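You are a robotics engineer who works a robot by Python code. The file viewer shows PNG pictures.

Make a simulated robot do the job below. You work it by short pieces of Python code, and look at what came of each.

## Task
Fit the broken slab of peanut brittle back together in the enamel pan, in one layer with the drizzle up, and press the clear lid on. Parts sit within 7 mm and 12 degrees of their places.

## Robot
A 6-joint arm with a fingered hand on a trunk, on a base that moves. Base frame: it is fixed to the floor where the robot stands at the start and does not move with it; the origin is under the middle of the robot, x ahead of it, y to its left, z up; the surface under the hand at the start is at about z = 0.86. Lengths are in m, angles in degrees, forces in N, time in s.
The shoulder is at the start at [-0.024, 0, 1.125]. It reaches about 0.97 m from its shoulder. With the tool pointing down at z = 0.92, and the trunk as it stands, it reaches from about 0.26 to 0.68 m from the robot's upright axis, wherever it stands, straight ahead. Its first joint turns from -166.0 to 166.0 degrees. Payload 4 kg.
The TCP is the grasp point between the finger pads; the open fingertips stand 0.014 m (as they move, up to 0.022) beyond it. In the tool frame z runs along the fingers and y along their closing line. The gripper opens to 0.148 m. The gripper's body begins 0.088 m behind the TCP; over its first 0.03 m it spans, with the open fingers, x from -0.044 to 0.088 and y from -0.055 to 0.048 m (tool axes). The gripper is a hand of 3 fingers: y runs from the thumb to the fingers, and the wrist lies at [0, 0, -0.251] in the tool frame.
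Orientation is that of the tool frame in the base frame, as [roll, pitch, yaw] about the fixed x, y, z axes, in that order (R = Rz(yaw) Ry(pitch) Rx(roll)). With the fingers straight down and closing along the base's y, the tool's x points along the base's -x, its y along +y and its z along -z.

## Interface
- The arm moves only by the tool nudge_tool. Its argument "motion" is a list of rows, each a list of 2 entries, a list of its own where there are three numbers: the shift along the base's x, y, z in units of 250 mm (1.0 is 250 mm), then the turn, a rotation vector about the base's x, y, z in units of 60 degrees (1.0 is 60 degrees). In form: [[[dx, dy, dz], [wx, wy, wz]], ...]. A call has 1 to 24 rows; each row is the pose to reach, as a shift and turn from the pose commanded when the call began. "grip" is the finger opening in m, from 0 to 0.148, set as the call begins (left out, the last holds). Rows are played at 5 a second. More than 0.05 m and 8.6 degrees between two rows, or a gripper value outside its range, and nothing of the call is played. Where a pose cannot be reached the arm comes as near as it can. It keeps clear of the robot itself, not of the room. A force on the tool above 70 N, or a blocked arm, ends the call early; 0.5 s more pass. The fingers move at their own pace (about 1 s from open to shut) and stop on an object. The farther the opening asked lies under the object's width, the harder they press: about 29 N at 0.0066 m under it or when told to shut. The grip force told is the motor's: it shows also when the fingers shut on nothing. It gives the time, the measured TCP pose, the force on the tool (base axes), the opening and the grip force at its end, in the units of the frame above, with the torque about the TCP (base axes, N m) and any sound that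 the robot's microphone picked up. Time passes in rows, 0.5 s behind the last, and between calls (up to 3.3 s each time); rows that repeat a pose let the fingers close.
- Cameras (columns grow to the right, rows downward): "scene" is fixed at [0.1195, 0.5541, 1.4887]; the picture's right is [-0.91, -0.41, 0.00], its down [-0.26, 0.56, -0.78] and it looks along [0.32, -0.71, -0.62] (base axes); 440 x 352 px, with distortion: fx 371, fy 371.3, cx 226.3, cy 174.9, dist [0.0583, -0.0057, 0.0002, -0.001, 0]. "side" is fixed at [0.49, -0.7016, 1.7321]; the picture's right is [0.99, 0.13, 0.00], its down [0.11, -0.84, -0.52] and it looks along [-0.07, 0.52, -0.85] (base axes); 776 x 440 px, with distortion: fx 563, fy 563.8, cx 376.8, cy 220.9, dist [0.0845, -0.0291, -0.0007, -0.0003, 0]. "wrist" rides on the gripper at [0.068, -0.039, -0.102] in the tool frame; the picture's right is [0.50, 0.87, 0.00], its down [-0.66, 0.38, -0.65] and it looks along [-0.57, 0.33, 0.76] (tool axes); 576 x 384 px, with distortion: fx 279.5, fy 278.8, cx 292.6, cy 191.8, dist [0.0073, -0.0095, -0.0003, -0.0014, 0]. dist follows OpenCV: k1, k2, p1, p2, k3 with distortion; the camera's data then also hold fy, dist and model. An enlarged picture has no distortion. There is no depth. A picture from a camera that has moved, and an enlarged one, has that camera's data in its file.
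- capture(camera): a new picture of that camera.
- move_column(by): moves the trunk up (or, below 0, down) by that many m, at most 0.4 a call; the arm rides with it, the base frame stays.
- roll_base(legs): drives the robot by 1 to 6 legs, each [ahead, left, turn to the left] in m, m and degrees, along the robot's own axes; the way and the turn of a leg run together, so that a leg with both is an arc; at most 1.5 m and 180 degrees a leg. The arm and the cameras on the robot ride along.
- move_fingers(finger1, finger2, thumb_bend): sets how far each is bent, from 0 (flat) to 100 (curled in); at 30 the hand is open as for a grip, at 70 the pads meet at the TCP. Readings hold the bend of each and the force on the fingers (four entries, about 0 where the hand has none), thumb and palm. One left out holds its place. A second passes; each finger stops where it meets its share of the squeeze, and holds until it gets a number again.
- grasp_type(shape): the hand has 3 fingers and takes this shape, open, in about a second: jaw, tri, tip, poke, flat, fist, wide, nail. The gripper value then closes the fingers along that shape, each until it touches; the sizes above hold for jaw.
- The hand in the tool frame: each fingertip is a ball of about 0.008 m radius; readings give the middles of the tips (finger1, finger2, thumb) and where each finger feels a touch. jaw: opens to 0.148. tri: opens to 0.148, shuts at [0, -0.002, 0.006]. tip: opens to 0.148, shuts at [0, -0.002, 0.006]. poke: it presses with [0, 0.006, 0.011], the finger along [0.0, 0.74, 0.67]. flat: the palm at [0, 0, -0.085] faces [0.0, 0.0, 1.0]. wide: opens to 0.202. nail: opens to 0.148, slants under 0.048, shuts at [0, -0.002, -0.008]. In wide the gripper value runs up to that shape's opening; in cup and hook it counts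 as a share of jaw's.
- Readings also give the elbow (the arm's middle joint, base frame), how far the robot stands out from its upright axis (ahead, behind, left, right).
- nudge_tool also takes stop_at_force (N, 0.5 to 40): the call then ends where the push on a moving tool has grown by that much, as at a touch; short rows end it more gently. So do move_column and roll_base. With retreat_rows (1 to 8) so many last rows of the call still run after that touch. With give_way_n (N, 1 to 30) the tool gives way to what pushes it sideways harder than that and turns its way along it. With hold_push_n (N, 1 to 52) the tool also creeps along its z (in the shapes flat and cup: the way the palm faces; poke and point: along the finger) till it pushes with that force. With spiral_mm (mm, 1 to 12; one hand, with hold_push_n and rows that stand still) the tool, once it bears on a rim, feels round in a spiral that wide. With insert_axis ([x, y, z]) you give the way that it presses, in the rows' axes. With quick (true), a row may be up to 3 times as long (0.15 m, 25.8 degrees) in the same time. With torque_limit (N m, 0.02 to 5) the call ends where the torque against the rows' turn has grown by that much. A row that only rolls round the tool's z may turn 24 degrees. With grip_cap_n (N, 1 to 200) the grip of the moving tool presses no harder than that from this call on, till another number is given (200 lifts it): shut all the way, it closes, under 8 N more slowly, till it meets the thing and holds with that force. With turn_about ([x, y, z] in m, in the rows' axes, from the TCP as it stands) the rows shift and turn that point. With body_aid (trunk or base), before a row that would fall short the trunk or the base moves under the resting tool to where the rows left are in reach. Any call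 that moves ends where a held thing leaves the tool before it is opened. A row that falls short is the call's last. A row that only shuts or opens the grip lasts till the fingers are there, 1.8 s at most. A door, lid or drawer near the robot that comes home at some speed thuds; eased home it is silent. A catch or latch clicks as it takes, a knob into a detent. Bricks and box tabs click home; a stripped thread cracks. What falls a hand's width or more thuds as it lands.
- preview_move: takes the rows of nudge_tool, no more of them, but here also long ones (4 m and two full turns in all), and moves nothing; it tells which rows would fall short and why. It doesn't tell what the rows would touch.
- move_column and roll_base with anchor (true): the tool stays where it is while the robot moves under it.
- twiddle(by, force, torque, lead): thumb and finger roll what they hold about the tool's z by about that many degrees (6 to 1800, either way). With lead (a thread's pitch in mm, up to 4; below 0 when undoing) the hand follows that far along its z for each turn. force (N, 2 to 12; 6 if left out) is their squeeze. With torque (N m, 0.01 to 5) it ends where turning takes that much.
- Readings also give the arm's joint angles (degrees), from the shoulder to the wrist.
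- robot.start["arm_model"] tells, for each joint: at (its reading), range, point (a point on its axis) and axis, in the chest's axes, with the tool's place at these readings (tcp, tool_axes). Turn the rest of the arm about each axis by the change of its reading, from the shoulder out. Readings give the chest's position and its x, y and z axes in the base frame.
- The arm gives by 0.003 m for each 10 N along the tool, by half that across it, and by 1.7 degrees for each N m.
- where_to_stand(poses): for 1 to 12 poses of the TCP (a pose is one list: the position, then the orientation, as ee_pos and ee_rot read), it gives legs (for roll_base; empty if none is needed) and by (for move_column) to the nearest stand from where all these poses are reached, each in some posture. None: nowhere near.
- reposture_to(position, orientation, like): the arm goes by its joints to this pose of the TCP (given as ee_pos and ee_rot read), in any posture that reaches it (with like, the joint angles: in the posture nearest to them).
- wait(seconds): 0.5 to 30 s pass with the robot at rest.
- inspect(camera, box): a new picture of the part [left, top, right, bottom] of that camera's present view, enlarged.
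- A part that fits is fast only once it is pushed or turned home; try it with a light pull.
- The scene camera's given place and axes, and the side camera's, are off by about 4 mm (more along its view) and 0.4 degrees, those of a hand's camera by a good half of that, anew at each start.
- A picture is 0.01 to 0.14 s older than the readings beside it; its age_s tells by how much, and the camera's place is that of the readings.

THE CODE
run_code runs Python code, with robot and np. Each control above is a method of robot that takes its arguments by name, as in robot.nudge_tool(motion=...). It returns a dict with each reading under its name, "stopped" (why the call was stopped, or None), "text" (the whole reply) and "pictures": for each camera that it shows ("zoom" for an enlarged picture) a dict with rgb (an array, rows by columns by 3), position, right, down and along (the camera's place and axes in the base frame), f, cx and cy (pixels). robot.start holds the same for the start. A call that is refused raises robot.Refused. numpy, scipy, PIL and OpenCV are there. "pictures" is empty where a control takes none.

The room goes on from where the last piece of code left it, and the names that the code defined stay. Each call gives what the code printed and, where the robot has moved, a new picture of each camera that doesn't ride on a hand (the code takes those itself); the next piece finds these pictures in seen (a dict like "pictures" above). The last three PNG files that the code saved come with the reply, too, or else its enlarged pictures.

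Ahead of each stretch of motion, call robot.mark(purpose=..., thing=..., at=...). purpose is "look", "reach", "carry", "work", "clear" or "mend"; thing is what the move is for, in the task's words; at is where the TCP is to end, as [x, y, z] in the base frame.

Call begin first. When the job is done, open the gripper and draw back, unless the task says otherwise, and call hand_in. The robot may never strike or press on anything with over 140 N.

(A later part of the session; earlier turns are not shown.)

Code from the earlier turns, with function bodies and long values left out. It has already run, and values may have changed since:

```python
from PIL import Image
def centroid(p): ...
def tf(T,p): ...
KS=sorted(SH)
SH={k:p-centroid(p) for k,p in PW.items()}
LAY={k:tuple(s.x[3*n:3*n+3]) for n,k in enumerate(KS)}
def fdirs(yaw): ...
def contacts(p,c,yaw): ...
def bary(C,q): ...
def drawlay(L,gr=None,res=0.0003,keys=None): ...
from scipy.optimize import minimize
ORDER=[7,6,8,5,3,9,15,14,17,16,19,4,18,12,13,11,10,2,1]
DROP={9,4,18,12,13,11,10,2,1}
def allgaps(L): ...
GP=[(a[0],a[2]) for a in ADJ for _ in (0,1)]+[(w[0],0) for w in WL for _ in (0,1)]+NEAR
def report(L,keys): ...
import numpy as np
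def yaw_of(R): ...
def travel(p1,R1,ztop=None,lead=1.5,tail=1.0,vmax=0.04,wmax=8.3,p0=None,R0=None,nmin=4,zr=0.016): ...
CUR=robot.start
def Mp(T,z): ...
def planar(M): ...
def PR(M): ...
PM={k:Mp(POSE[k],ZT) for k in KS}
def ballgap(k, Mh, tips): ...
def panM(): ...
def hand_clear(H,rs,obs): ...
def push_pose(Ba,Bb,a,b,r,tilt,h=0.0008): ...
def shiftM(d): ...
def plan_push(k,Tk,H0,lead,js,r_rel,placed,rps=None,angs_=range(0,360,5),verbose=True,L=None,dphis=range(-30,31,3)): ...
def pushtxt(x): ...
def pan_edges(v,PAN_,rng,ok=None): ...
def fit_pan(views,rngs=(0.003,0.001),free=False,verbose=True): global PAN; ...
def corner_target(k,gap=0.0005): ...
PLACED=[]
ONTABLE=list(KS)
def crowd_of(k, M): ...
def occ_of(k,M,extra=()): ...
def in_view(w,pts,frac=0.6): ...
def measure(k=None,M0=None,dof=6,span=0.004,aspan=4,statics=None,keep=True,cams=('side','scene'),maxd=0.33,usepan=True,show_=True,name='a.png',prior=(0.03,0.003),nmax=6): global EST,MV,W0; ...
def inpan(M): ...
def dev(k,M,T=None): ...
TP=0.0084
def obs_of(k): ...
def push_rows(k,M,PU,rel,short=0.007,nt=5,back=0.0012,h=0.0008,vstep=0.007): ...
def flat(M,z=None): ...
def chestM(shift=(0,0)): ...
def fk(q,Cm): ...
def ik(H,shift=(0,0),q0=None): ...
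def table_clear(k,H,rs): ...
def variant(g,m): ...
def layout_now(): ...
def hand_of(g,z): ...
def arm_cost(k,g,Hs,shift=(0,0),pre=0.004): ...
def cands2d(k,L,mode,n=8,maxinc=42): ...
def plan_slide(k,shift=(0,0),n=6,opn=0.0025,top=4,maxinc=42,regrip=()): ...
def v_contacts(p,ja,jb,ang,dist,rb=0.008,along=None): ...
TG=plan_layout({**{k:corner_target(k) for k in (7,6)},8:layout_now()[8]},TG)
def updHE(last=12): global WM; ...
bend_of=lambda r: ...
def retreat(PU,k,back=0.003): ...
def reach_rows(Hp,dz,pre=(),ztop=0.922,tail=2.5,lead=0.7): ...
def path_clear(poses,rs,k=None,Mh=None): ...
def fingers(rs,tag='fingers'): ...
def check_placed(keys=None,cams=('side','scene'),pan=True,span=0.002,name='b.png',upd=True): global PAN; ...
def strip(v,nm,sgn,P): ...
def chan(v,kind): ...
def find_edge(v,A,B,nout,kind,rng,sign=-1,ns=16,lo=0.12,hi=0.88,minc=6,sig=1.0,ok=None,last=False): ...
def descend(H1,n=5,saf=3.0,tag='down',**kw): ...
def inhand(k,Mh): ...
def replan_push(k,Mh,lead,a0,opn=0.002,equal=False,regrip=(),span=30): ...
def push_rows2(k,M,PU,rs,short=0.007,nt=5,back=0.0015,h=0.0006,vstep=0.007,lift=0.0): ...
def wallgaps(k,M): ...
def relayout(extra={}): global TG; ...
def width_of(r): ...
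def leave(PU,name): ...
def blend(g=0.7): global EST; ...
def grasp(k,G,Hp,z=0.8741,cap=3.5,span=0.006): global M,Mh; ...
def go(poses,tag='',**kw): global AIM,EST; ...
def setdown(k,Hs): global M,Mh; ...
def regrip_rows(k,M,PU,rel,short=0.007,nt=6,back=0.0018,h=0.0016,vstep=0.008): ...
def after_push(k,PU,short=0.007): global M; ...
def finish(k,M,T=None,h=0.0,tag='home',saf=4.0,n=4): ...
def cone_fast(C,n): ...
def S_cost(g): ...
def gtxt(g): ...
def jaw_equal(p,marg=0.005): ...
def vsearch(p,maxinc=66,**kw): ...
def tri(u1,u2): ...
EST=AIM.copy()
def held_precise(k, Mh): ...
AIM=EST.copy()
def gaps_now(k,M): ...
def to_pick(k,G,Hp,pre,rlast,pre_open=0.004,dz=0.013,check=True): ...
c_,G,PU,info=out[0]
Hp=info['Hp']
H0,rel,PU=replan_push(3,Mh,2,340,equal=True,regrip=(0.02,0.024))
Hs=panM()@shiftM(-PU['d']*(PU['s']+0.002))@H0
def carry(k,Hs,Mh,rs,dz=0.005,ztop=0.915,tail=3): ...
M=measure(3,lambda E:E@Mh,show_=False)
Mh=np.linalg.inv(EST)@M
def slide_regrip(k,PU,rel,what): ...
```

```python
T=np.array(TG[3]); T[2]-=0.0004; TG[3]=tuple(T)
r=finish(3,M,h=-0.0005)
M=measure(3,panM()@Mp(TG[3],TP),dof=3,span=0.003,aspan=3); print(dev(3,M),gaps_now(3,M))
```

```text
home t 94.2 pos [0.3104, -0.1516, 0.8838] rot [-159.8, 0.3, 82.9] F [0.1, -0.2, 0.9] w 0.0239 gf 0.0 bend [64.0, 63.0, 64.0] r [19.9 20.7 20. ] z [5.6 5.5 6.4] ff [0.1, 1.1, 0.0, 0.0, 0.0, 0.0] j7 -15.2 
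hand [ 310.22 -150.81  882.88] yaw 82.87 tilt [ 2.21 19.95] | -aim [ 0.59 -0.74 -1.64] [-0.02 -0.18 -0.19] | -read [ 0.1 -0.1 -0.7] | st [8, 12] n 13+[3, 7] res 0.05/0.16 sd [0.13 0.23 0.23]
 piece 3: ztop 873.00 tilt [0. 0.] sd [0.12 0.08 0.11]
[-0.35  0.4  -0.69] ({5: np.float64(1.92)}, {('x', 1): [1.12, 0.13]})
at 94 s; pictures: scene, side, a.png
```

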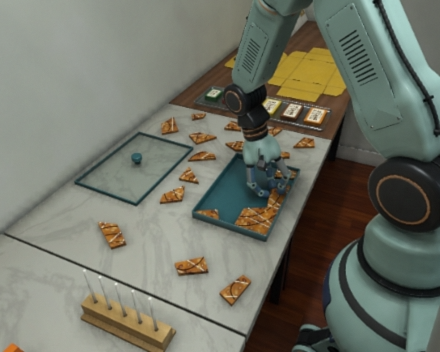

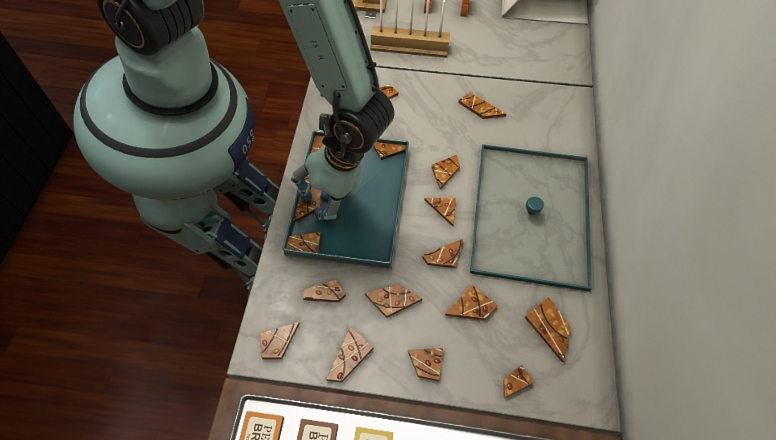

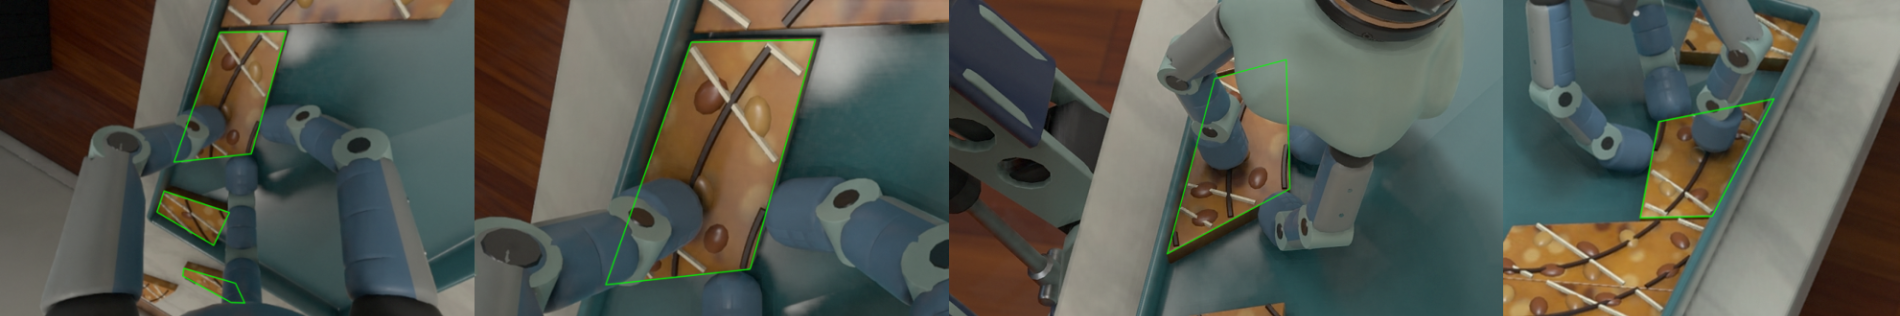

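```python
PM[3]=flat(M); PLACED.append(3); PUlast=PU; RELlast=np.array(PU['rp'])
def plan_layout(fixed,start,order=None,drop=None,sig=0.0005,base=0.0009):
    order=order or ORDER; drop=DROP if drop is None else drop
    free=[k for k in KS if k not in fixed]; rank=lambda k:-1 if (k==0 or k in fixed) else order.index(k)
    late=[max(a,b,key=rank) for a,b in GP]; act=np.array([rank(l)>=0 for l in late]); off=np.array([0 if l in drop else base+(0.0002 if b==0 else 0) for l,(a,b) in zip(late,GP)])
    sc=np.array([30.,1000,1000]); n=3*len(free); cur={k:np.array(start[k],float) for k in free}
    for it in range(2):
        mk=lambda x:{**fixed,**{k:tuple(cur[k]+x[3*i:3*i+3]/sc) for i,k in enumerate(free)}}
        g0=allgaps(mk(np.zeros(n))); J=np.array([(allgaps(mk(np.eye(n)[i]*0.01))-g0)/0.01 for i in range(n)]).T[act]; g0a=g0[act]; d0=np.concatenate([(cur[k]-LAY[k])*sc for k in free])
        def f(x):
            g=g0a+J@x; e=np.exp(np.minimum(-(g+off[act]-0.0018)/sig,30)); v=np.maximum(0,0.00035-g)*30000
            return e.sum()+(v**2).sum()+0.0025*((d0+x)**2).sum(),J.T@(-e/sig-2*v*30000)+0.005*(d0+x)
        x=minimize(f,np.zeros(n),jac=True,method='L-BFGS-B',options=dict(maxiter=2000)).x; L=mk(x); cur={k:np.array(L[k]) for k in free}
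    return L
relayout(); report(TG,[k for k in ORDER if k not in PLACED][3:])
def plan_drop(k,shift=(0,0),n=8,top=4,opn=0.002,hgt=0.0095):
    L=layout_now(); out=[]; obs=obs_of(k)
    for g0 in cands2d(k,L,'drop',n):
        for m in range(3):
            g=variant(g0,m); H0=hand_of(g,0.0142+hgt); cw=min(hand_clear(H0,g['r']+opn,[])[0].min(),hand_clear(H0,g['r'],[])[0].min())
            c1,info=arm_cost(k,g,[panM()@H0],shift); info['wall']=round(cw*1000,1)
            out.append((g['gc']+c1+5000*max(0,0.003-cw)+200*(cw<0)+0.15*max(0,g['inc'].max()-30),g,None,info))
    out.sort(key=lambda x:x[0])
    for c,g,pu,info in out[:top]: print(f'{c:.0f}',gtxt(g),'\n     ',{a:(b if a!='tc' else round(b*1000,1)) for a,b in info.items() if a!='Hp'})
    return out
out=plan_drop(9,top=6)
```

```text
9 dev [-0.1 -0.3] 0.5 {3: 1.4, 8: 1.4, 11: 1.0, 15: 1.2, 13: 2.0, 0: 1.0}
15 dev [-0.2  0.5] 0.0 {8: 2.3, 9: 1.2, 11: 1.2, 14: 1.5, 0: 0.3}
14 dev [ 0. -0.] -0.1 {15: 1.5, 17: 0.8, 0: 0.7, 11: 1.7}
17 dev [-0.4  0.5] 0.0 {2: 1.5, 11: 1.5, 14: 0.8, 16: 1.3, 0: 0.4}
16 dev [-0.4  0.6] 0.0 {2: 1.4, 4: 1.2, 17: 1.3, 0: 0.3, 1: 2.0}
19 dev [-0.2 -1.4] 0.2 {4: 2.1, 6: 0.8, 12: 1.8, 0: 0.7, 18: 2.4}
4 dev [0.2 0.6] 0.5 {1: 1.3, 10: 1.6, 12: 1.4, 19: 2.1, 16: 1.2, 0: 1.1, 2: 3.4}
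18 dev [0.1 0.4] 0.2 {5: 1.9, 6: 1.6, 7: 1.6, 12: 1.2, 0: 1.4, 19: 2.4}
12 dev [-0.3  0.1] 0.3 {4: 1.4, 5: 2.2, 10: 1.3, 19: 1.8, 18: 1.2, 6: 1.9, 13: 1.9}
13 dev [ 0.1 -1.4] -0.0 {1: 2.7, 3: 1.1, 5: 1.4, 9: 2.0, 10: 1.4, 11: 2.7, 12: 1.9}
11 dev [0.1 0.6] 0.3 {1: 1.4, 2: 1.4, 9: 1.0, 13: 2.7, 15: 1.2, 17: 1.5, 14: 1.7}
10 dev [0.  0.2] 0.0 {1: 1.5, 4: 1.6, 12: 1.3, 13: 1.4}
2 dev [-0.1  0.5] -0.0 {1: 1.4, 11: 1.4, 17: 1.5, 16: 1.4, 4: 3.4}
1 dev [0.3 0.5] -0.1 {11: 1.4, 2: 1.4, 4: 1.3, 10: 1.5, 13: 2.7, 16: 2.0}
45 yaw 357 r [25. 26. 35.] edges [1 0 3] inc [15. 21. 21.] marg [26. 23. 23.] cone 0 bary [0.44 0.14 0.43] 
      {'turn': array([ 69., 163.]), 'j7': [67, -136], 'j4': [103, 135], 'j6': [36, 21], 'tc': np.float64(17.7), 'wall': np.float64(0.1)}
53 yaw 348 r [40. 18. 20.] edges [1 0 3] inc [ 6. 12. 30.] marg [24. 11. 17.] cone 4 bary [0.53 0.09 0.38] 
      {'turn': array([ 78., 163.]), 'j7': [77, -127], 'j4': [106, 132], 'j6': [34, 22], 'tc': np.float64(17.4), 'wall': np.float64(1.2)}
72 yaw 339 r [36. 21. 26.] edges [1 0 3] inc [ 3.  3. 39.] marg [29. 11. 27.] cone 20 bary [0.49 0.15 0.36] 
      {'turn': array([ 87., 163.]), 'j7': [86, -119], 'j4': [105, 133], 'j6': [35, 22], 'tc': np.float64(16.2), 'wall': np.float64(4.3)}
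83 yaw 336 r [30. 30. 30.] edges [1 0 3] inc [ 6.  0. 42.] marg [23. 10. 15.] cone 25 bary [0.48 0.33 0.19] 
      {'turn': array([ 90., 163.]), 'j7': [90, -117], 'j4': [103, 134], 'j6': [36, 21], 'tc': np.float64(17.9), 'wall': np.float64(0.7)}
89 yaw 321 r [44. 18. 15.] edges [1 3 3] inc [21. 63. 57.] marg [25.  9. 17.] cone 16 bary [0.56 0.37 0.07] 
      {'turn': array([105., 163.]), 'j7': [107, -104], 'j4': [105, 132], 'j6': [35, 22], 'tc': np.float64(19.1), 'wall': np.float64(3.2)}
90 yaw 318 r [47. 16. 15.] edges [1 3 3] inc [24. 60. 60.] marg [29. 10. 19.] cone 22 bary [0.53 0.31 0.16] 
      {'turn': array([108., 163.]), 'j7': [110, -101], 'j4': [105, 132], 'j6': [35, 22], 'tc': np.float64(19.0), 'wall': np.float64(6.8)}
at 94 s; pictures: none, as the robot has not moved
```

```python
import inspect as _insp
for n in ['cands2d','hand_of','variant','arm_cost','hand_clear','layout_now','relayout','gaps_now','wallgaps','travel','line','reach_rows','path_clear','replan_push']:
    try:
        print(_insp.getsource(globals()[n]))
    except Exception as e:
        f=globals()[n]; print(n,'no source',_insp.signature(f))
Image.fromarray(drawlay(layout_now())).save('a.png')
```

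```text
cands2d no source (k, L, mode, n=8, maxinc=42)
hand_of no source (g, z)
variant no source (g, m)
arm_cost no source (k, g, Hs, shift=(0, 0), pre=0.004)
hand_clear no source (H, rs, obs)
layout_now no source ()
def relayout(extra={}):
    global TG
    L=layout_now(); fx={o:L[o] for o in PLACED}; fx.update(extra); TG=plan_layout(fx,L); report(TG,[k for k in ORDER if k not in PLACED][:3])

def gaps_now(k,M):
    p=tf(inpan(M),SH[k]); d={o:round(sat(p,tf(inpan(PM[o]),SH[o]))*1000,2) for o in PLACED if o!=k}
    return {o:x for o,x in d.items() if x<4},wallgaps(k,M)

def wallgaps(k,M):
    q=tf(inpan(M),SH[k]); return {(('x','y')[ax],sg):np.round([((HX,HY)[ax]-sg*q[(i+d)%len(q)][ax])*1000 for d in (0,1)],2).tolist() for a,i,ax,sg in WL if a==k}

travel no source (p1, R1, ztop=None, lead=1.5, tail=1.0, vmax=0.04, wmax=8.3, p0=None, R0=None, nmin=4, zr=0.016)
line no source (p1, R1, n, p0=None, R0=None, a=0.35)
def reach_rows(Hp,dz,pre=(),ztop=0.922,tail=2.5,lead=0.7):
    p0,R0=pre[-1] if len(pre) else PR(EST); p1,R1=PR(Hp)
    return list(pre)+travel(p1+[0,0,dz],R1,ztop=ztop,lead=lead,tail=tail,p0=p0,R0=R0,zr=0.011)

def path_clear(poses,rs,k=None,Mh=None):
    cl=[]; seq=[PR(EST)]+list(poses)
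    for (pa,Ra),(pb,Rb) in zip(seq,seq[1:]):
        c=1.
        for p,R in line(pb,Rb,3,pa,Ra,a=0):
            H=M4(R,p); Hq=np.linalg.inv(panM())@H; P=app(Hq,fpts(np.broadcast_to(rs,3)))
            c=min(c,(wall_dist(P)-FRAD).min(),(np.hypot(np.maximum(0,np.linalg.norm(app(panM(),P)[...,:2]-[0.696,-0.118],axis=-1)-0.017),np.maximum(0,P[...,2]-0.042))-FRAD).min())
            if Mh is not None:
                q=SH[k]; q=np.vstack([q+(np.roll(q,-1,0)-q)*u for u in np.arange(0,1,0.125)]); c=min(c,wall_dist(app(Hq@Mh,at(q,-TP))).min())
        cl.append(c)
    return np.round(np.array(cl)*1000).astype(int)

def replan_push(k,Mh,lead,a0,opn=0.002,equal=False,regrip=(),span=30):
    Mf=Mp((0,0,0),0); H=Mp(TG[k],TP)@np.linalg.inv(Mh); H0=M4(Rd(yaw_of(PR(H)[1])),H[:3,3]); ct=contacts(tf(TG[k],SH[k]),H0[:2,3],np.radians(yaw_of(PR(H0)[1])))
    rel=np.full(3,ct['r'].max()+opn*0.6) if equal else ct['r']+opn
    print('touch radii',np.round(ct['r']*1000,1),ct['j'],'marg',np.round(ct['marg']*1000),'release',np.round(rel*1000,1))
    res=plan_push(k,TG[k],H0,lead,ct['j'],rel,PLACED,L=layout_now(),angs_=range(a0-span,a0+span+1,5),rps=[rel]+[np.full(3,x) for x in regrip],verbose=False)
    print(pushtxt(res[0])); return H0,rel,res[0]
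at 94 s; pictures: a.png
```

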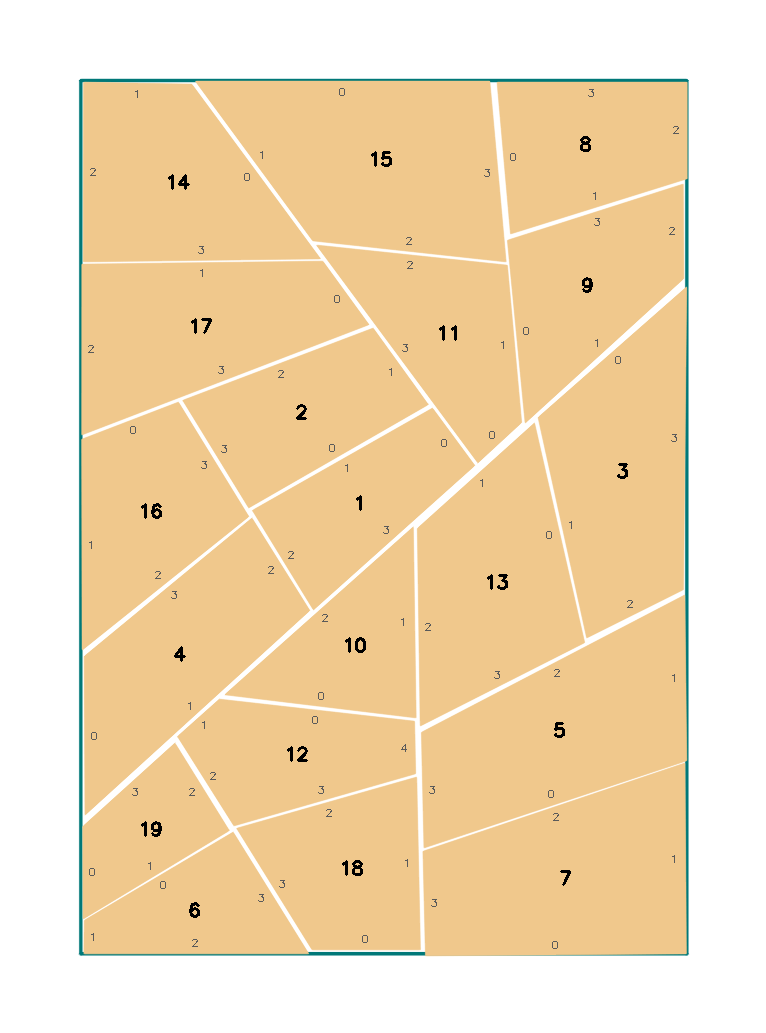

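```python
import time
t=time.time()
print(TG[9], wallgaps(9,panM()@Mp(TG[9],TP)), gaps_now(9,panM()@Mp(TG[9],TP)))
out=plan_drop(9,n=30,top=12)
print(time.time()-t)
print(out[0][1].keys())
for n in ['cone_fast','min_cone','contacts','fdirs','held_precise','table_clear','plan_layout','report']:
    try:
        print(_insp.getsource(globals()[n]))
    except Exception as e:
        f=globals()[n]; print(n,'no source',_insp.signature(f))
```

```text
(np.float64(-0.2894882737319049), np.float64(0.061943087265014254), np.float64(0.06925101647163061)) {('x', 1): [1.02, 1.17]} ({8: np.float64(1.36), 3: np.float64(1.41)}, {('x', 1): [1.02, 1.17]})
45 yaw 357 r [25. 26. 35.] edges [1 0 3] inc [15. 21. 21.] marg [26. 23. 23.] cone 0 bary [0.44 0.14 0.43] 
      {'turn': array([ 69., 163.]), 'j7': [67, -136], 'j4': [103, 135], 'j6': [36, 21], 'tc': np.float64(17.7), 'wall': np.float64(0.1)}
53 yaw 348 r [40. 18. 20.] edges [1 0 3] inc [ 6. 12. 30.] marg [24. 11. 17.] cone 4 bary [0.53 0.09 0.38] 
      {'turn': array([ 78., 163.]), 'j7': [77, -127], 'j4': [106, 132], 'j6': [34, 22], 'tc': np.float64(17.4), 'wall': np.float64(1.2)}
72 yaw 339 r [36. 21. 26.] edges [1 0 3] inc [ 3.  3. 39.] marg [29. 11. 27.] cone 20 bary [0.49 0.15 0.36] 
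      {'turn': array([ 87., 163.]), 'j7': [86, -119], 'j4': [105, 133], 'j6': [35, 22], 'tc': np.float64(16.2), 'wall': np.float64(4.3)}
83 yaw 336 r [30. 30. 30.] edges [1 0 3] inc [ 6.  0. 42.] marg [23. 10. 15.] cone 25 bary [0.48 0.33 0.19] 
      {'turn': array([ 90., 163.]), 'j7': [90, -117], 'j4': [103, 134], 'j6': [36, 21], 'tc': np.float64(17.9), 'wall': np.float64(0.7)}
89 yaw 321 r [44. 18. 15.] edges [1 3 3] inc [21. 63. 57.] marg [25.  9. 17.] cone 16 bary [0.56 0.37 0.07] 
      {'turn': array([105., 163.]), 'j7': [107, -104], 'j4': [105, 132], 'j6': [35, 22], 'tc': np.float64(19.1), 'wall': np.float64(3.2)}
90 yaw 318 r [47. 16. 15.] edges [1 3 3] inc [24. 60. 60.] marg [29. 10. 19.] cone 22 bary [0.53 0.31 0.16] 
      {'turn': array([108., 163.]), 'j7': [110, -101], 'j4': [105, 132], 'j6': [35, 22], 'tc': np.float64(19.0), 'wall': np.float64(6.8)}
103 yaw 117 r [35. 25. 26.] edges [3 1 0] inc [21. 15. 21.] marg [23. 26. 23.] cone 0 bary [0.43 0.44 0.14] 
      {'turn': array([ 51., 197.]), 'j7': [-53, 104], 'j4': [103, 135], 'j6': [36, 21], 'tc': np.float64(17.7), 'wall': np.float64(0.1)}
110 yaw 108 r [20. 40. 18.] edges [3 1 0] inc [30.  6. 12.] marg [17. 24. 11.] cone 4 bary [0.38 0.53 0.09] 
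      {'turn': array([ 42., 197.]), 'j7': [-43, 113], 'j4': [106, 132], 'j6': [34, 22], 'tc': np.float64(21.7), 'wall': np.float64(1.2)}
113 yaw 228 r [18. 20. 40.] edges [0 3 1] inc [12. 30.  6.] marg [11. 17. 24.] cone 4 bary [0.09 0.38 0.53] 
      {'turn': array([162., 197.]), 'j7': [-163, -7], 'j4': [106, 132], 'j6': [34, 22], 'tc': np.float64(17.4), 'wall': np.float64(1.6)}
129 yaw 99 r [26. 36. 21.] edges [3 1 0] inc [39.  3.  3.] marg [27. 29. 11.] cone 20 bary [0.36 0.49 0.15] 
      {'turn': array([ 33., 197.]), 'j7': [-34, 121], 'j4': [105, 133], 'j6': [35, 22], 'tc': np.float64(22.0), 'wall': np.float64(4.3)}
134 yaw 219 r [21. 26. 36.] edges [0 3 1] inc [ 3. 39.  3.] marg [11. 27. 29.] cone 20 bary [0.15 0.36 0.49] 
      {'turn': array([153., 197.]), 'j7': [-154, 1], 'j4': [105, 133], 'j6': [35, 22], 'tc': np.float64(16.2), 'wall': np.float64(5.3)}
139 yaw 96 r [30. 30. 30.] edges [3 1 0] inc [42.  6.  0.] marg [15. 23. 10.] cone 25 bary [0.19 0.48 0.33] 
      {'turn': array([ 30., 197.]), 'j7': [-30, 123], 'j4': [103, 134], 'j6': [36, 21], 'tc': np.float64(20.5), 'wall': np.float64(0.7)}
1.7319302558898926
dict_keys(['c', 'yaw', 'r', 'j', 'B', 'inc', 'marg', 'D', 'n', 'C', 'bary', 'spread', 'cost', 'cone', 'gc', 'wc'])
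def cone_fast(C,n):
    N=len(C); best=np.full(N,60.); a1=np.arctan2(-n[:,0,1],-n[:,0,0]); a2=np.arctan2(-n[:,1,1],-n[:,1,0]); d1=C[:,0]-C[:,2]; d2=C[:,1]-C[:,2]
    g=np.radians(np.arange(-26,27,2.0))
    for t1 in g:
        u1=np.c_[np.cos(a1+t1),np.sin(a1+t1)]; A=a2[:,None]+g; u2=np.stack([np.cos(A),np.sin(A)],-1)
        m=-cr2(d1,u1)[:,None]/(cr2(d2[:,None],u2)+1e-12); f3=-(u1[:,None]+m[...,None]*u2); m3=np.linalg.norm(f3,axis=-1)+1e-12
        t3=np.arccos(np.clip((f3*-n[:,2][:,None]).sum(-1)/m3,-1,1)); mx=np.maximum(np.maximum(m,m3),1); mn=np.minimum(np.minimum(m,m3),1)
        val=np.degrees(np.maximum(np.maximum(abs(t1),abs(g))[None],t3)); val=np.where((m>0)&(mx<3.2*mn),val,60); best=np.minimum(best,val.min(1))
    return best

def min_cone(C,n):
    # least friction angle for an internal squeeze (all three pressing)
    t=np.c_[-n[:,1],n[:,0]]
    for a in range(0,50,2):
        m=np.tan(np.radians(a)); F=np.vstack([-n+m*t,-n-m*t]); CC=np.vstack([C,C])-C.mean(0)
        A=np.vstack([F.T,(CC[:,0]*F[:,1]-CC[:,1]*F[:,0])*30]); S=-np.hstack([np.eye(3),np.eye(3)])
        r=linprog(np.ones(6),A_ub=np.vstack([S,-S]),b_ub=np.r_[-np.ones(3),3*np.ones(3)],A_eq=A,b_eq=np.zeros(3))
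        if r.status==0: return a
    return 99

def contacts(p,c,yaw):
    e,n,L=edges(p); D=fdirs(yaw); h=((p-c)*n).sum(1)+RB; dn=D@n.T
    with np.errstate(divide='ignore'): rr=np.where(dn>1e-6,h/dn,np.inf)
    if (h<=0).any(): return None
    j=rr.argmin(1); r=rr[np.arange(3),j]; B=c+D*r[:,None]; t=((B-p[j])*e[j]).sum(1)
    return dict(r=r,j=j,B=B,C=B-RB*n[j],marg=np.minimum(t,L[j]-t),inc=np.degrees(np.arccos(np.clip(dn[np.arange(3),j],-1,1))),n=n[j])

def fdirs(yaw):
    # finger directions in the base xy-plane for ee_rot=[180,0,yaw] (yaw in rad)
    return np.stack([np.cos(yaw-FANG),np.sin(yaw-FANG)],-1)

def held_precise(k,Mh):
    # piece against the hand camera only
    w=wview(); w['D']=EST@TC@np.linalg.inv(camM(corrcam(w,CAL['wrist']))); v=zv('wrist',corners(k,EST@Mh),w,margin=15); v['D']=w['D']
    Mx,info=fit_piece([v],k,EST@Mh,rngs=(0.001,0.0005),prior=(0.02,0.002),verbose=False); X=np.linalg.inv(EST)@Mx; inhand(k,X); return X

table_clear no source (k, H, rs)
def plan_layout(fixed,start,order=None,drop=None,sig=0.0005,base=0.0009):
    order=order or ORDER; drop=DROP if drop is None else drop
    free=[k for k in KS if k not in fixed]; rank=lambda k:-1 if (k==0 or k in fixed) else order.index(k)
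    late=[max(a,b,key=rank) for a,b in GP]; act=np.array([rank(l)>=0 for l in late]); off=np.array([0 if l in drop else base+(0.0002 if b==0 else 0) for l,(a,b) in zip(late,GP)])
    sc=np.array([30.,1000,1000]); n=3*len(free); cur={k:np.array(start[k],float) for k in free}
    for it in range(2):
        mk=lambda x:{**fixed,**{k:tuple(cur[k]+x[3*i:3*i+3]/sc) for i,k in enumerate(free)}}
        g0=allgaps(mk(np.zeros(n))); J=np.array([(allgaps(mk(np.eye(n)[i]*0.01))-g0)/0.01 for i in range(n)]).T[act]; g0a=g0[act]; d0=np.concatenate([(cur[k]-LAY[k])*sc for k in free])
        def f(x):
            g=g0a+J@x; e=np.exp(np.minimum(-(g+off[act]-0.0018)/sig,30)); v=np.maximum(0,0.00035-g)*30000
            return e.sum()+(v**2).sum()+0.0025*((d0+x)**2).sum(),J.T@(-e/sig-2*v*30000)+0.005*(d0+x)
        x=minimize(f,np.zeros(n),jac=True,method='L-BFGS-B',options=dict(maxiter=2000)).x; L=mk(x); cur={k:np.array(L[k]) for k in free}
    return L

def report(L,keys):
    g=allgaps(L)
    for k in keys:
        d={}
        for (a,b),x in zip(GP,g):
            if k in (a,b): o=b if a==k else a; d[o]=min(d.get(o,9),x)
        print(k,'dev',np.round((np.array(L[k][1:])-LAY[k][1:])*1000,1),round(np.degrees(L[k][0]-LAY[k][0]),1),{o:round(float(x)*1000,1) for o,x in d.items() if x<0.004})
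at 94 s; pictures: none, as the robot has not moved
```

```python
def mk_g(k,c,yaw,L=None):
    p=tf((L or layout_now())[k],SH[k]); g=contacts(p,np.array(c),np.radians(yaw))
    if g is None: return None
    g.update(c=np.array(c),yaw=yaw,D=fdirs(np.radians(yaw)),bary=bary(g['C'],centroid(p)),spread=float(np.ptp(g['r']))); return g
def refine_drop(k,g0,shift=(0,0),dy=8,dc=0.005,opn=0.002,hgt=0.0095,wantw=0.003,top=4):
    L=layout_now(); gs=[]
    for y in np.arange(-dy,dy+1,2):
        for dx in np.arange(-dc,dc+1e-6,0.001):
            for dy_ in np.arange(-dc,dc+1e-6,0.001):
                g=mk_g(k,g0['c']+[dx,dy_],g0['yaw']+y,L)
                if g is not None and g['r'].min()>0.015 and g['marg'].min()>0.006 and g['bary'].min()>0.05: gs.append(g)
    cn=cone_fast(np.array([g['C'] for g in gs]),np.array([g['n'] for g in gs])); res=[]
    for g,c in zip(gs,cn):
        if c>22: continue
        g['cone']=c; H0=hand_of(g,0.0142+hgt); w=hand_clear(H0,g['r']+opn,[])[0].min(); g['wall']=w
        res.append((c+6000*max(0,wantw-w)+60*max(0,0.15-g['bary'].min())+0.2*g['inc'].max()+100*g['spread']+1000*max(0,0.009-g['marg'].min()),g))
    res.sort(key=lambda x:x[0]); o=[]
    for c,g in res[:top]:
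        c1,info=arm_cost(k,g,[panM()@hand_of(g,0.0142+hgt)],shift); info['wall']=round(g['wall']*1000,1); o.append((c+c1,g,None,info))
        print(f'{c:.0f}+{c1:.0f}',gtxt(g),'\n     ',{a:(b if a!='tc' else round(b*1000,1)) for a,b in info.items() if a!='Hp'})
    return o
o2=refine_drop(9,out[1][1],dc=0.007)
print(EST[:3,3], CUR['fingertips'])
```

```text
21+10 yaw 346 r [32. 21. 30.] edges [1 0 3] inc [ 4. 10. 32.] marg [28. 19. 25.] cone 12 bary [0.47 0.13 0.4 ] 
      {'turn': array([ 80., 163.]), 'j7': [79, -125], 'j4': [105, 133], 'j6': [35, 22], 'tc': np.float64(20.3), 'wall': np.float64(3.0)}
21+10 yaw 348 r [34. 19. 28.] edges [1 0 3] inc [ 6. 12. 30.] marg [28. 19. 21.] cone 9 bary [0.5  0.07 0.43] 
      {'turn': array([ 78., 163.]), 'j7': [76, -127], 'j4': [105, 133], 'j6': [35, 22], 'tc': np.float64(20.4), 'wall': np.float64(3.0)}
22+10 yaw 348 r [35. 19. 27.] edges [1 0 3] inc [ 6. 12. 30.] marg [28. 18. 21.] cone 8 bary [0.5  0.08 0.42] 
      {'turn': array([ 78., 163.]), 'j7': [77, -127], 'j4': [105, 133], 'j6': [35, 22], 'tc': np.float64(20.1), 'wall': np.float64(2.6)}
22+10 yaw 348 r [33. 20. 29.] edges [1 0 3] inc [ 6. 12. 30.] marg [28. 19. 23.] cone 9 bary [0.49 0.1  0.41] 
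      {'turn': array([ 78., 163.]), 'j7': [77, -127], 'j4': [105, 133], 'j6': [35, 22], 'tc': np.float64(20.7), 'wall': np.float64(2.6)}
[ 0.31022492 -0.1508077   0.88288493] [[0.0171, 0.0101, 0.0056], [-0.0181, 0.0101, 0.0055], [-0.0002, -0.02, 0.0064]]
at 94 s; pictures: none, as the robot has not moved
```

```python
k=9; _,G,_,info=o2[0]; Hp=info['Hp']
print(np.round(Hp[:3,3],4), yaw_of(PR(Hp)[1]), RELlast)
to_pick(k,G,Hp,leave(PUlast,'piece of brittle (3)'),RELlast,check=True)
Mk=measure(k,PM[k],dof=3); print('piece moved',np.round((Mk-PM[k])[:3,3]*1000,2))
print(np.round((EST-AIM)[:3,3]*1000,2), ballgap(k,np.linalg.inv(Hp)@Mk,np.array(CUR['fingertips'])))
```

```text
[ 0.5254 -0.0442  0.8753] 2.586456303366035 [0.02 0.02 0.02]
18 clear [ 8 11 18 26 30 34 45 49 34 21 16 18 19 23 35 42 34 29]
over t 98.2 pos [0.5244, -0.0443, 0.8924] rot [-179.9, -0.1, 2.8] F [-0.9, 0.0, 0.2] w 0.0235 gf 0.2 bend [64.0, 64.0, 64.0] r [19.9 19.4 20. ] z [5.6 6.5 6.4] ff [0.0, 0.1, 0.1, 0.0, 0.1, 0.0] j7 78.1 
fingers t 99.5 pos [0.5245, -0.0443, 0.8923] rot [-179.9, -0.2, 2.8] F [-0.2, -0.8, -1.2] w 0.025 gf 0.0 bend [62.0, 62.0, 62.0] r [23.9 22.2 22.5] z [6.8 5.4 5.8] ff [0.0, 0.1, 0.0, 0.1, 0.0, 0.0] j7 78.0 
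   asked r [36.4 25.  33.7] bend [54.6 60.8 56.1]
hand [525.3  -43.26 892.2 ] yaw 2.97 tilt [-0.01 -0.1 ] | -aim [-0.13  0.98 -0.13] [-0.01 -0.1   0.38] | -read [ 0.6  0.1 -0.1] | st [9, 10, 6, 11, 5, 7] n 19+[0, 0] res 0.05/0.24 sd [0.08 0.08 0.11]
pan: n 34 sides [0, 1, 2, 3] res 0.053 moved [-0.01  0.03 -0.01] []
8 dev [-0.02  0.06  0.03] change [0.   0.02 0.02] n 7 [0, 1, 2, 3] res 0.08/0.39 
7 dev [0.01 0.08 0.01] change [0.01 0.04 0.  ] n 6 [0, 1, 2, 3] res 0.10/0.18 
6 dev [ 0.01  0.01 -0.01] change [ 0.01 -0.02 -0.02] n 7 [0, 2, 3] res 0.07/0.20 
5 dev [-0.01  0.11  0.05] change [-0.01  0.07  0.04] n 7 [0, 1, 2, 3] res 0.09/0.22 
3 dev [-0.04  0.09  0.05] change [-0.03  0.05  0.04] n 7 [0, 1, 2, 3] res 0.06/0.18 
hand [525.23 -43.21 892.22] yaw 2.98 tilt [-0.01 -0.17] | -aim [-0.2   1.02 -0.1 ] [-0.01 -0.17  0.4 ] | -read [ 0.5 -0.  -0. ] | st [10, 6, 11, 5, 7] n 15+[4, 10] res 0.05/0.26 sd [0.09 0.09 0.12]
 piece 9: ztop 869.13 tilt [0. 0.] sd [0.1  0.06 0.08]
piece moved [-0.05 -0.02  0.  ]
[-0.2   1.02 -0.1 ] (array([-0.48,  9.15,  1.63]), array([-0.6,  0.8,  0.4]))
at 99 s; pictures: scene, side, b.png, a.png
```

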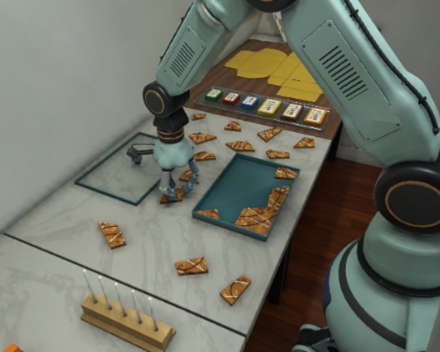

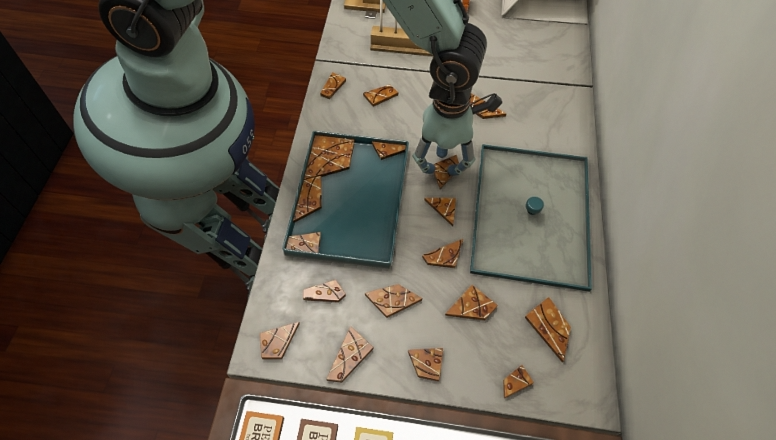

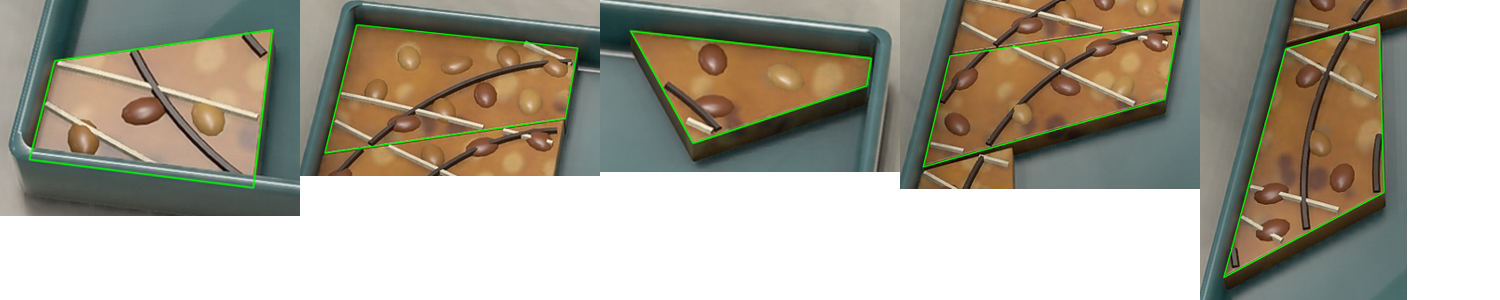

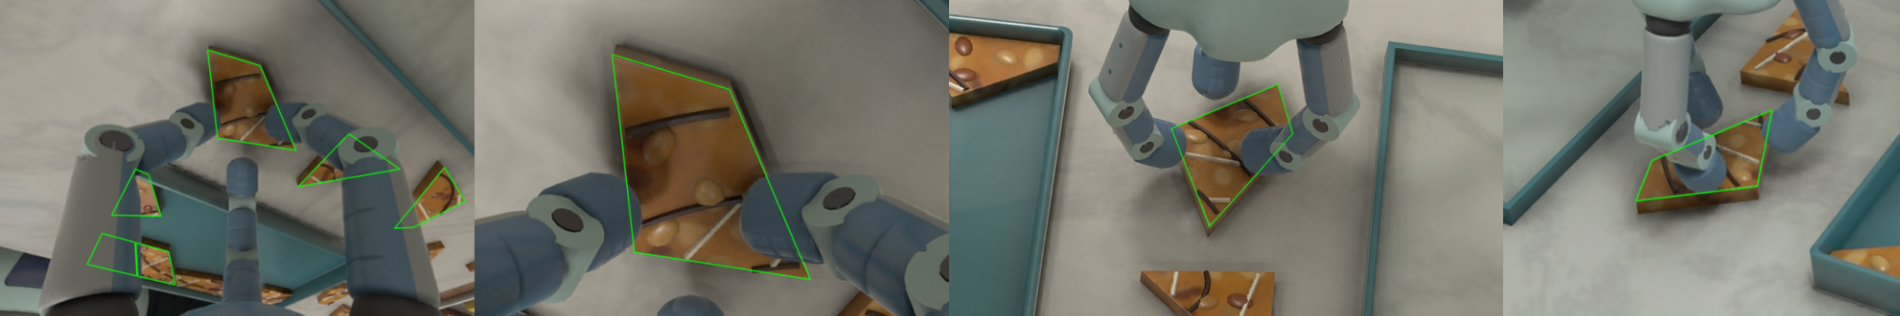

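```python
r=robot.capture(camera='wrist'); print([x for x in r.keys()]); print(r['text'][:1500])
print({a:b for a,b in CUR.items() if a not in ('pictures','text')})
```

```text
['stopped', 'text', 'taken', 'pictures']
taken
{'stopped': None, 'time': 99.5, 'ee_pos': [0.5245, -0.0443, 0.8923], 'ee_rot': [-179.9, -0.2, 2.8], 'force': [-0.2, -0.8, -1.2], 'mean force': [-0.08, -0.14, 0.03], 'moment': [-0.03, -0.01, 0.02], 'width': 0.025, 'grasp_force': 0.0, 'shape': 'fingers', 'bend': [62.0, 62.0, 62.0], 'finger forces': [0.0, 0.1, 0.0, 0.1, 0.0, 0.0], 'fingertips': [[0.0207, 0.012, 0.0068], [-0.0191, 0.0114, 0.0054], [0.0004, -0.0225, 0.0058]], 'joint angles': [7.7, 30.6, 0.0, 105.0, 1.9, 36.8, 78.0], 'elbow': [0.2885, -0.0095, 1.3988], 'trunk travel left (down, up)': [-0.275, 0.042], 'robot x, y, heading': [0.0548, 0.0194, 0.1], 'stands out': [0.563, 0.278, 0.353, 0.26], 'chest position': [0.0, 0.0201, 1.1294], 'chest axes': [[0.9912, 0.0009, -0.1322], [-0.0009, 1.0, 0.0], [0.1322, 0.0001, 0.9912]], 'M': array([[ 9.98639579e-01,  5.20629535e-02,  2.90509530e-03,
         5.25227316e-01],
       [ 5.20635771e-02, -9.98643763e-01, -1.39381800e-04,
        -4.32139427e-02],
       [ 2.89389868e-03,  2.90441836e-04, -9.99995770e-01,
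         8.92222788e-01],
       [ 0.00000000e+00,  0.00000000e+00,  0.00000000e+00,
         1.00000000e+00]])}
at 99 s; pictures: none, as the robot has not moved
```

```python
PM[k]=flat(Mk); H1=Hp.copy(); H1[2,3]=0.888; blend()
r=descend(H1,n=2,saf=None,grip_cap_n=40)
```

```text
down t 100.2 pos [0.5262, -0.0459, 0.8887] rot [-179.8, -0.2, 2.4] F [0.4, -0.8, 0.0] w 0.0464 gf 0.0 bend [54.0, 60.0, 56.0] r [37.1 26.1 33.6] z [6.1 5.8 5.5] ff [0.0, 0.1, 0.0, 0.0, 0.0, 0.0] j7 78.4
at 100 s; pictures: scene, side
```

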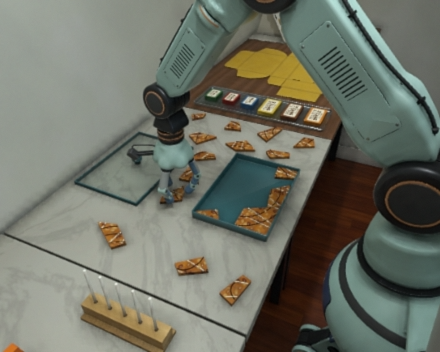

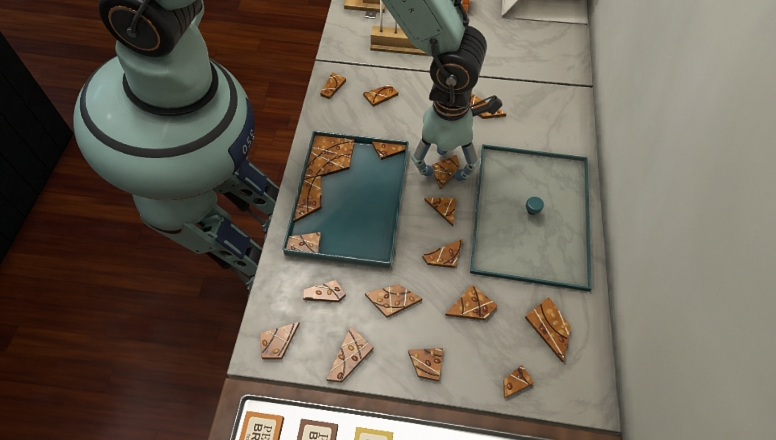

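```python
measure(show_=False)
H1=Hp.copy(); H1[2,3]=0.8742; blend(0.5)
r=descend(H1,n=4,saf=5.0,grip_cap_n=3.0)
r=fingers(G['r']-0.0035,'close')
M=measure(k,PM[k],span=0.006,aspan=7); Mh=np.linalg.inv(EST)@M; inhand(k,Mh); print('shift',np.round((M-PM[k])[:3,3]*1000,2),np.round(np.degrees(planar(M)[0]-planar(PM[k])[0]),1))
```

```text
hand [524.45 -44.29 888.24] yaw 2.55 tilt [-0.2  -0.28] | -aim [-0.98 -0.05  0.24] [-0.2  -0.28 -0.04] | -read [-1.4  0.5 -0.2] | st [9, 10, 6, 11, 5, 7] n 14+[0, 0] res 0.05/0.34 sd [0.1  0.08 0.13]
down t 101.5 pos [0.5247, -0.046, 0.8759] rot [-179.8, -0.1, 2.4] F [-0.8, 0.9, -0.3] w 0.0466 gf 0.0 bend [54.0, 60.0, 56.0] r [37.1 25.8 33.6] z [6.1 5.7 5.5] ff [0.0, 0.0, 0.1, 0.0, 0.0, 0.0] j7 78.4 
close t 102.8 pos [0.5248, -0.046, 0.876] rot [-179.8, -0.2, 2.3] F [-0.5, 0.3, -0.3] w 0.0374 gf 0.4 bend [57.0, 62.0, 60.0] r [32.2 22.6 28.2] z [5.4 5.7 6.5] ff [0.5, 0.0, 0.0, 0.1, 0.7, 0.0] j7 78.3 
   asked r [28.9 17.5 26.2] bend [58.7 64.9 60.1]
hand [524.98 -43.97 875.49] yaw 2.50 tilt [ 0.03 -0.18] | -aim [-0.44  0.26  1.29] [ 0.03 -0.18 -0.09] | -read [ 0.1  0.2 -0.1] | st [10, 6, 11, 5, 7] n 11+[1, 7] res 0.04/0.16 sd [0.17 0.11 0.13]
 piece 9: ztop 873.76 tilt [-0.59 -0.06] sd [0.38 0.66 0.14 0.08 0.26 0.33]
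in hand [10.48  2.62  1.76] [ 1.7938e+02 -1.3000e-01  2.2600e+00] tips (array([ 4.86,  7.87, 10.82]), array([-3.73, -4.11, -4.44]))
shift [-0.15 -4.82  0.76] 0.1
at 103 s; pictures: scene, side, a.png
```

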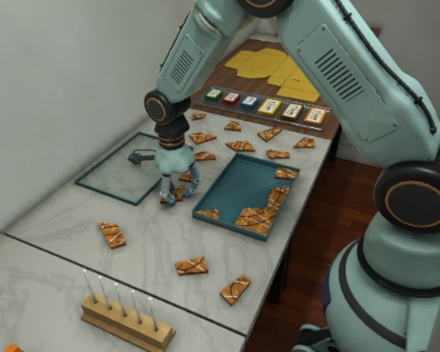

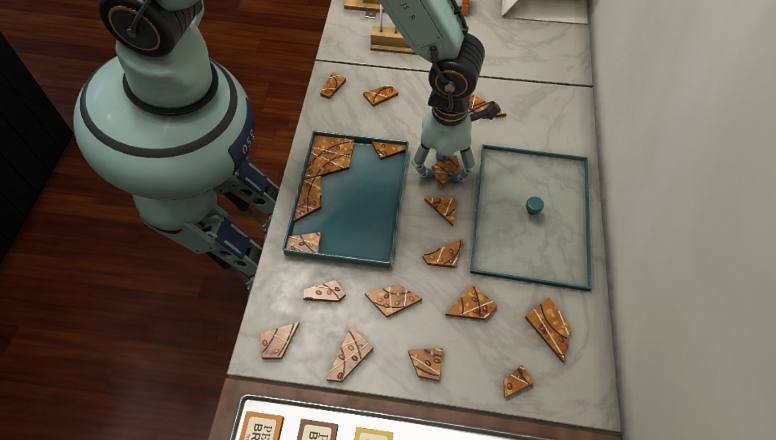

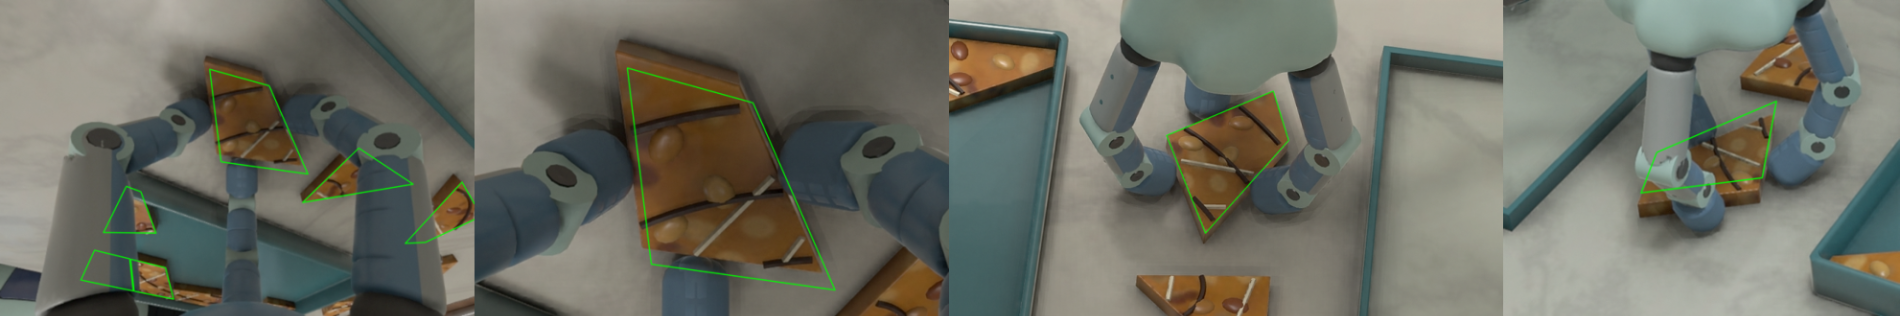

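```python
M=measure(k,PM[k],dof=3,span=0.002,aspan=3); Mh=np.linalg.inv(EST)@M; inhand(k,Mh); print('shift',np.round((M-PM[k])[:3,3]*1000,2),np.round(np.degrees(planar(M)[0]-planar(PM[k])[0]),1))
print(CUR['text'][-900:])
```

```text
hand [525.13 -43.98 875.46] yaw 2.48 tilt [ 0.04 -0.17] | -aim [-0.29  0.26  1.26] [ 0.04 -0.17 -0.11] | -read [ 0.3  0.2 -0.4] | st [10, 6, 11, 5, 7] n 10+[2, 5] res 0.04/0.18 sd [0.12 0.11 0.14]
 piece 9: ztop 873.00 tilt [0. 0.] sd [0.15 0.09 0.15]
in hand [9.86 0.49 2.49] [ 1.7996e+02 -1.7000e-01  2.1100e+00] tips (array([6.56, 8.02, 8.63]), array([-2.86, -3.3 , -4.02]))
shift [-0.72 -2.74  0.  ] 0.3
time: 102.8
ee_pos: [0.5248, -0.046, 0.876]
ee_rot: [-179.8, -0.2, 2.3]
force: [-0.5, 0.3, -0.3]
mean force: [-0.09, 0.03, 0.03]
moment: [-0.02, 0.0, 0.0]
width: 0.0374
grasp_force: 0.4
shape: fingers
bend: [57.0, 62.0, 60.0]
finger forces: [0.5, 0.0, 0.0, 0.1, 0.7, 0.0]
fingertips: [[0.0281, 0.0157, 0.0054], [-0.0196, 0.0112, 0.0057], [0.0004, -0.0282, 0.0065]]
touch: [[0.0221, 0.0129, 0.0062], -, [0.0041, -0.0216, 0.0065]]
joint angles: [7.8, 32.5, 0.0, 105.1, 2.0, 34.8, 78.3]
elbow: [0.2976, -0.0104, 1.3888]
trunk travel left (down, up): [-0.275, 0.042]
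robot x, y, heading: [0.0548, 0.0194, 0.1]
stands out: [0.563, 0.278, 0.353, 0.26]
chest position: [0.0, 0.0201, 1.1294]
chest axes: [[0.9912, 0.0009, -0.1322], [-0.0009, 1.0, 0.0], [0.1322, 0.0001, 0.9912]]
at 103 s; pictures: a.png
```

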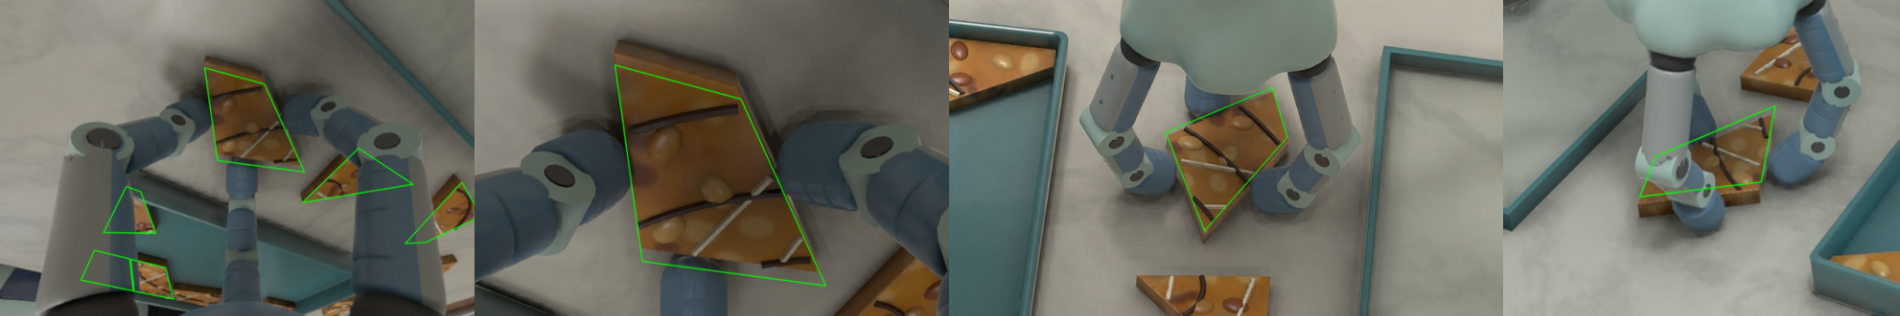

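```python
PM[k]=Mk.copy()
M=measure(k,PM[k],dof=3,span=0.003,aspan=3); Mh=np.linalg.inv(EST)@M; inhand(k,Mh); print('shift',np.round((M-PM[k])[:3,3]*1000,2),np.round(np.degrees(planar(M)[0]-planar(PM[k])[0]),1))
```

```text
hand [525.07 -43.97 875.47] yaw 2.49 tilt [ 0.03 -0.17] | -aim [-0.35  0.27  1.27] [ 0.03 -0.17 -0.1 ] | -read [ 0.2  0.2 -0.4] | st [10, 6, 11, 5, 7] n 11+[4, 11] res 0.04/0.23 sd [0.1  0.09 0.12]
 piece 9: ztop 869.13 tilt [0. 0.] sd [0.1  0.06 0.08]
in hand [10.8  -0.92  6.37] [ 1.7997e+02 -1.7000e-01  2.2600e+00] tips (array([6.54, 9.4 , 7.96]), array([ 1.02,  0.58, -0.15]))
shift [ 0.12 -1.27  0.  ] 0.1
at 103 s; pictures: a.png
```

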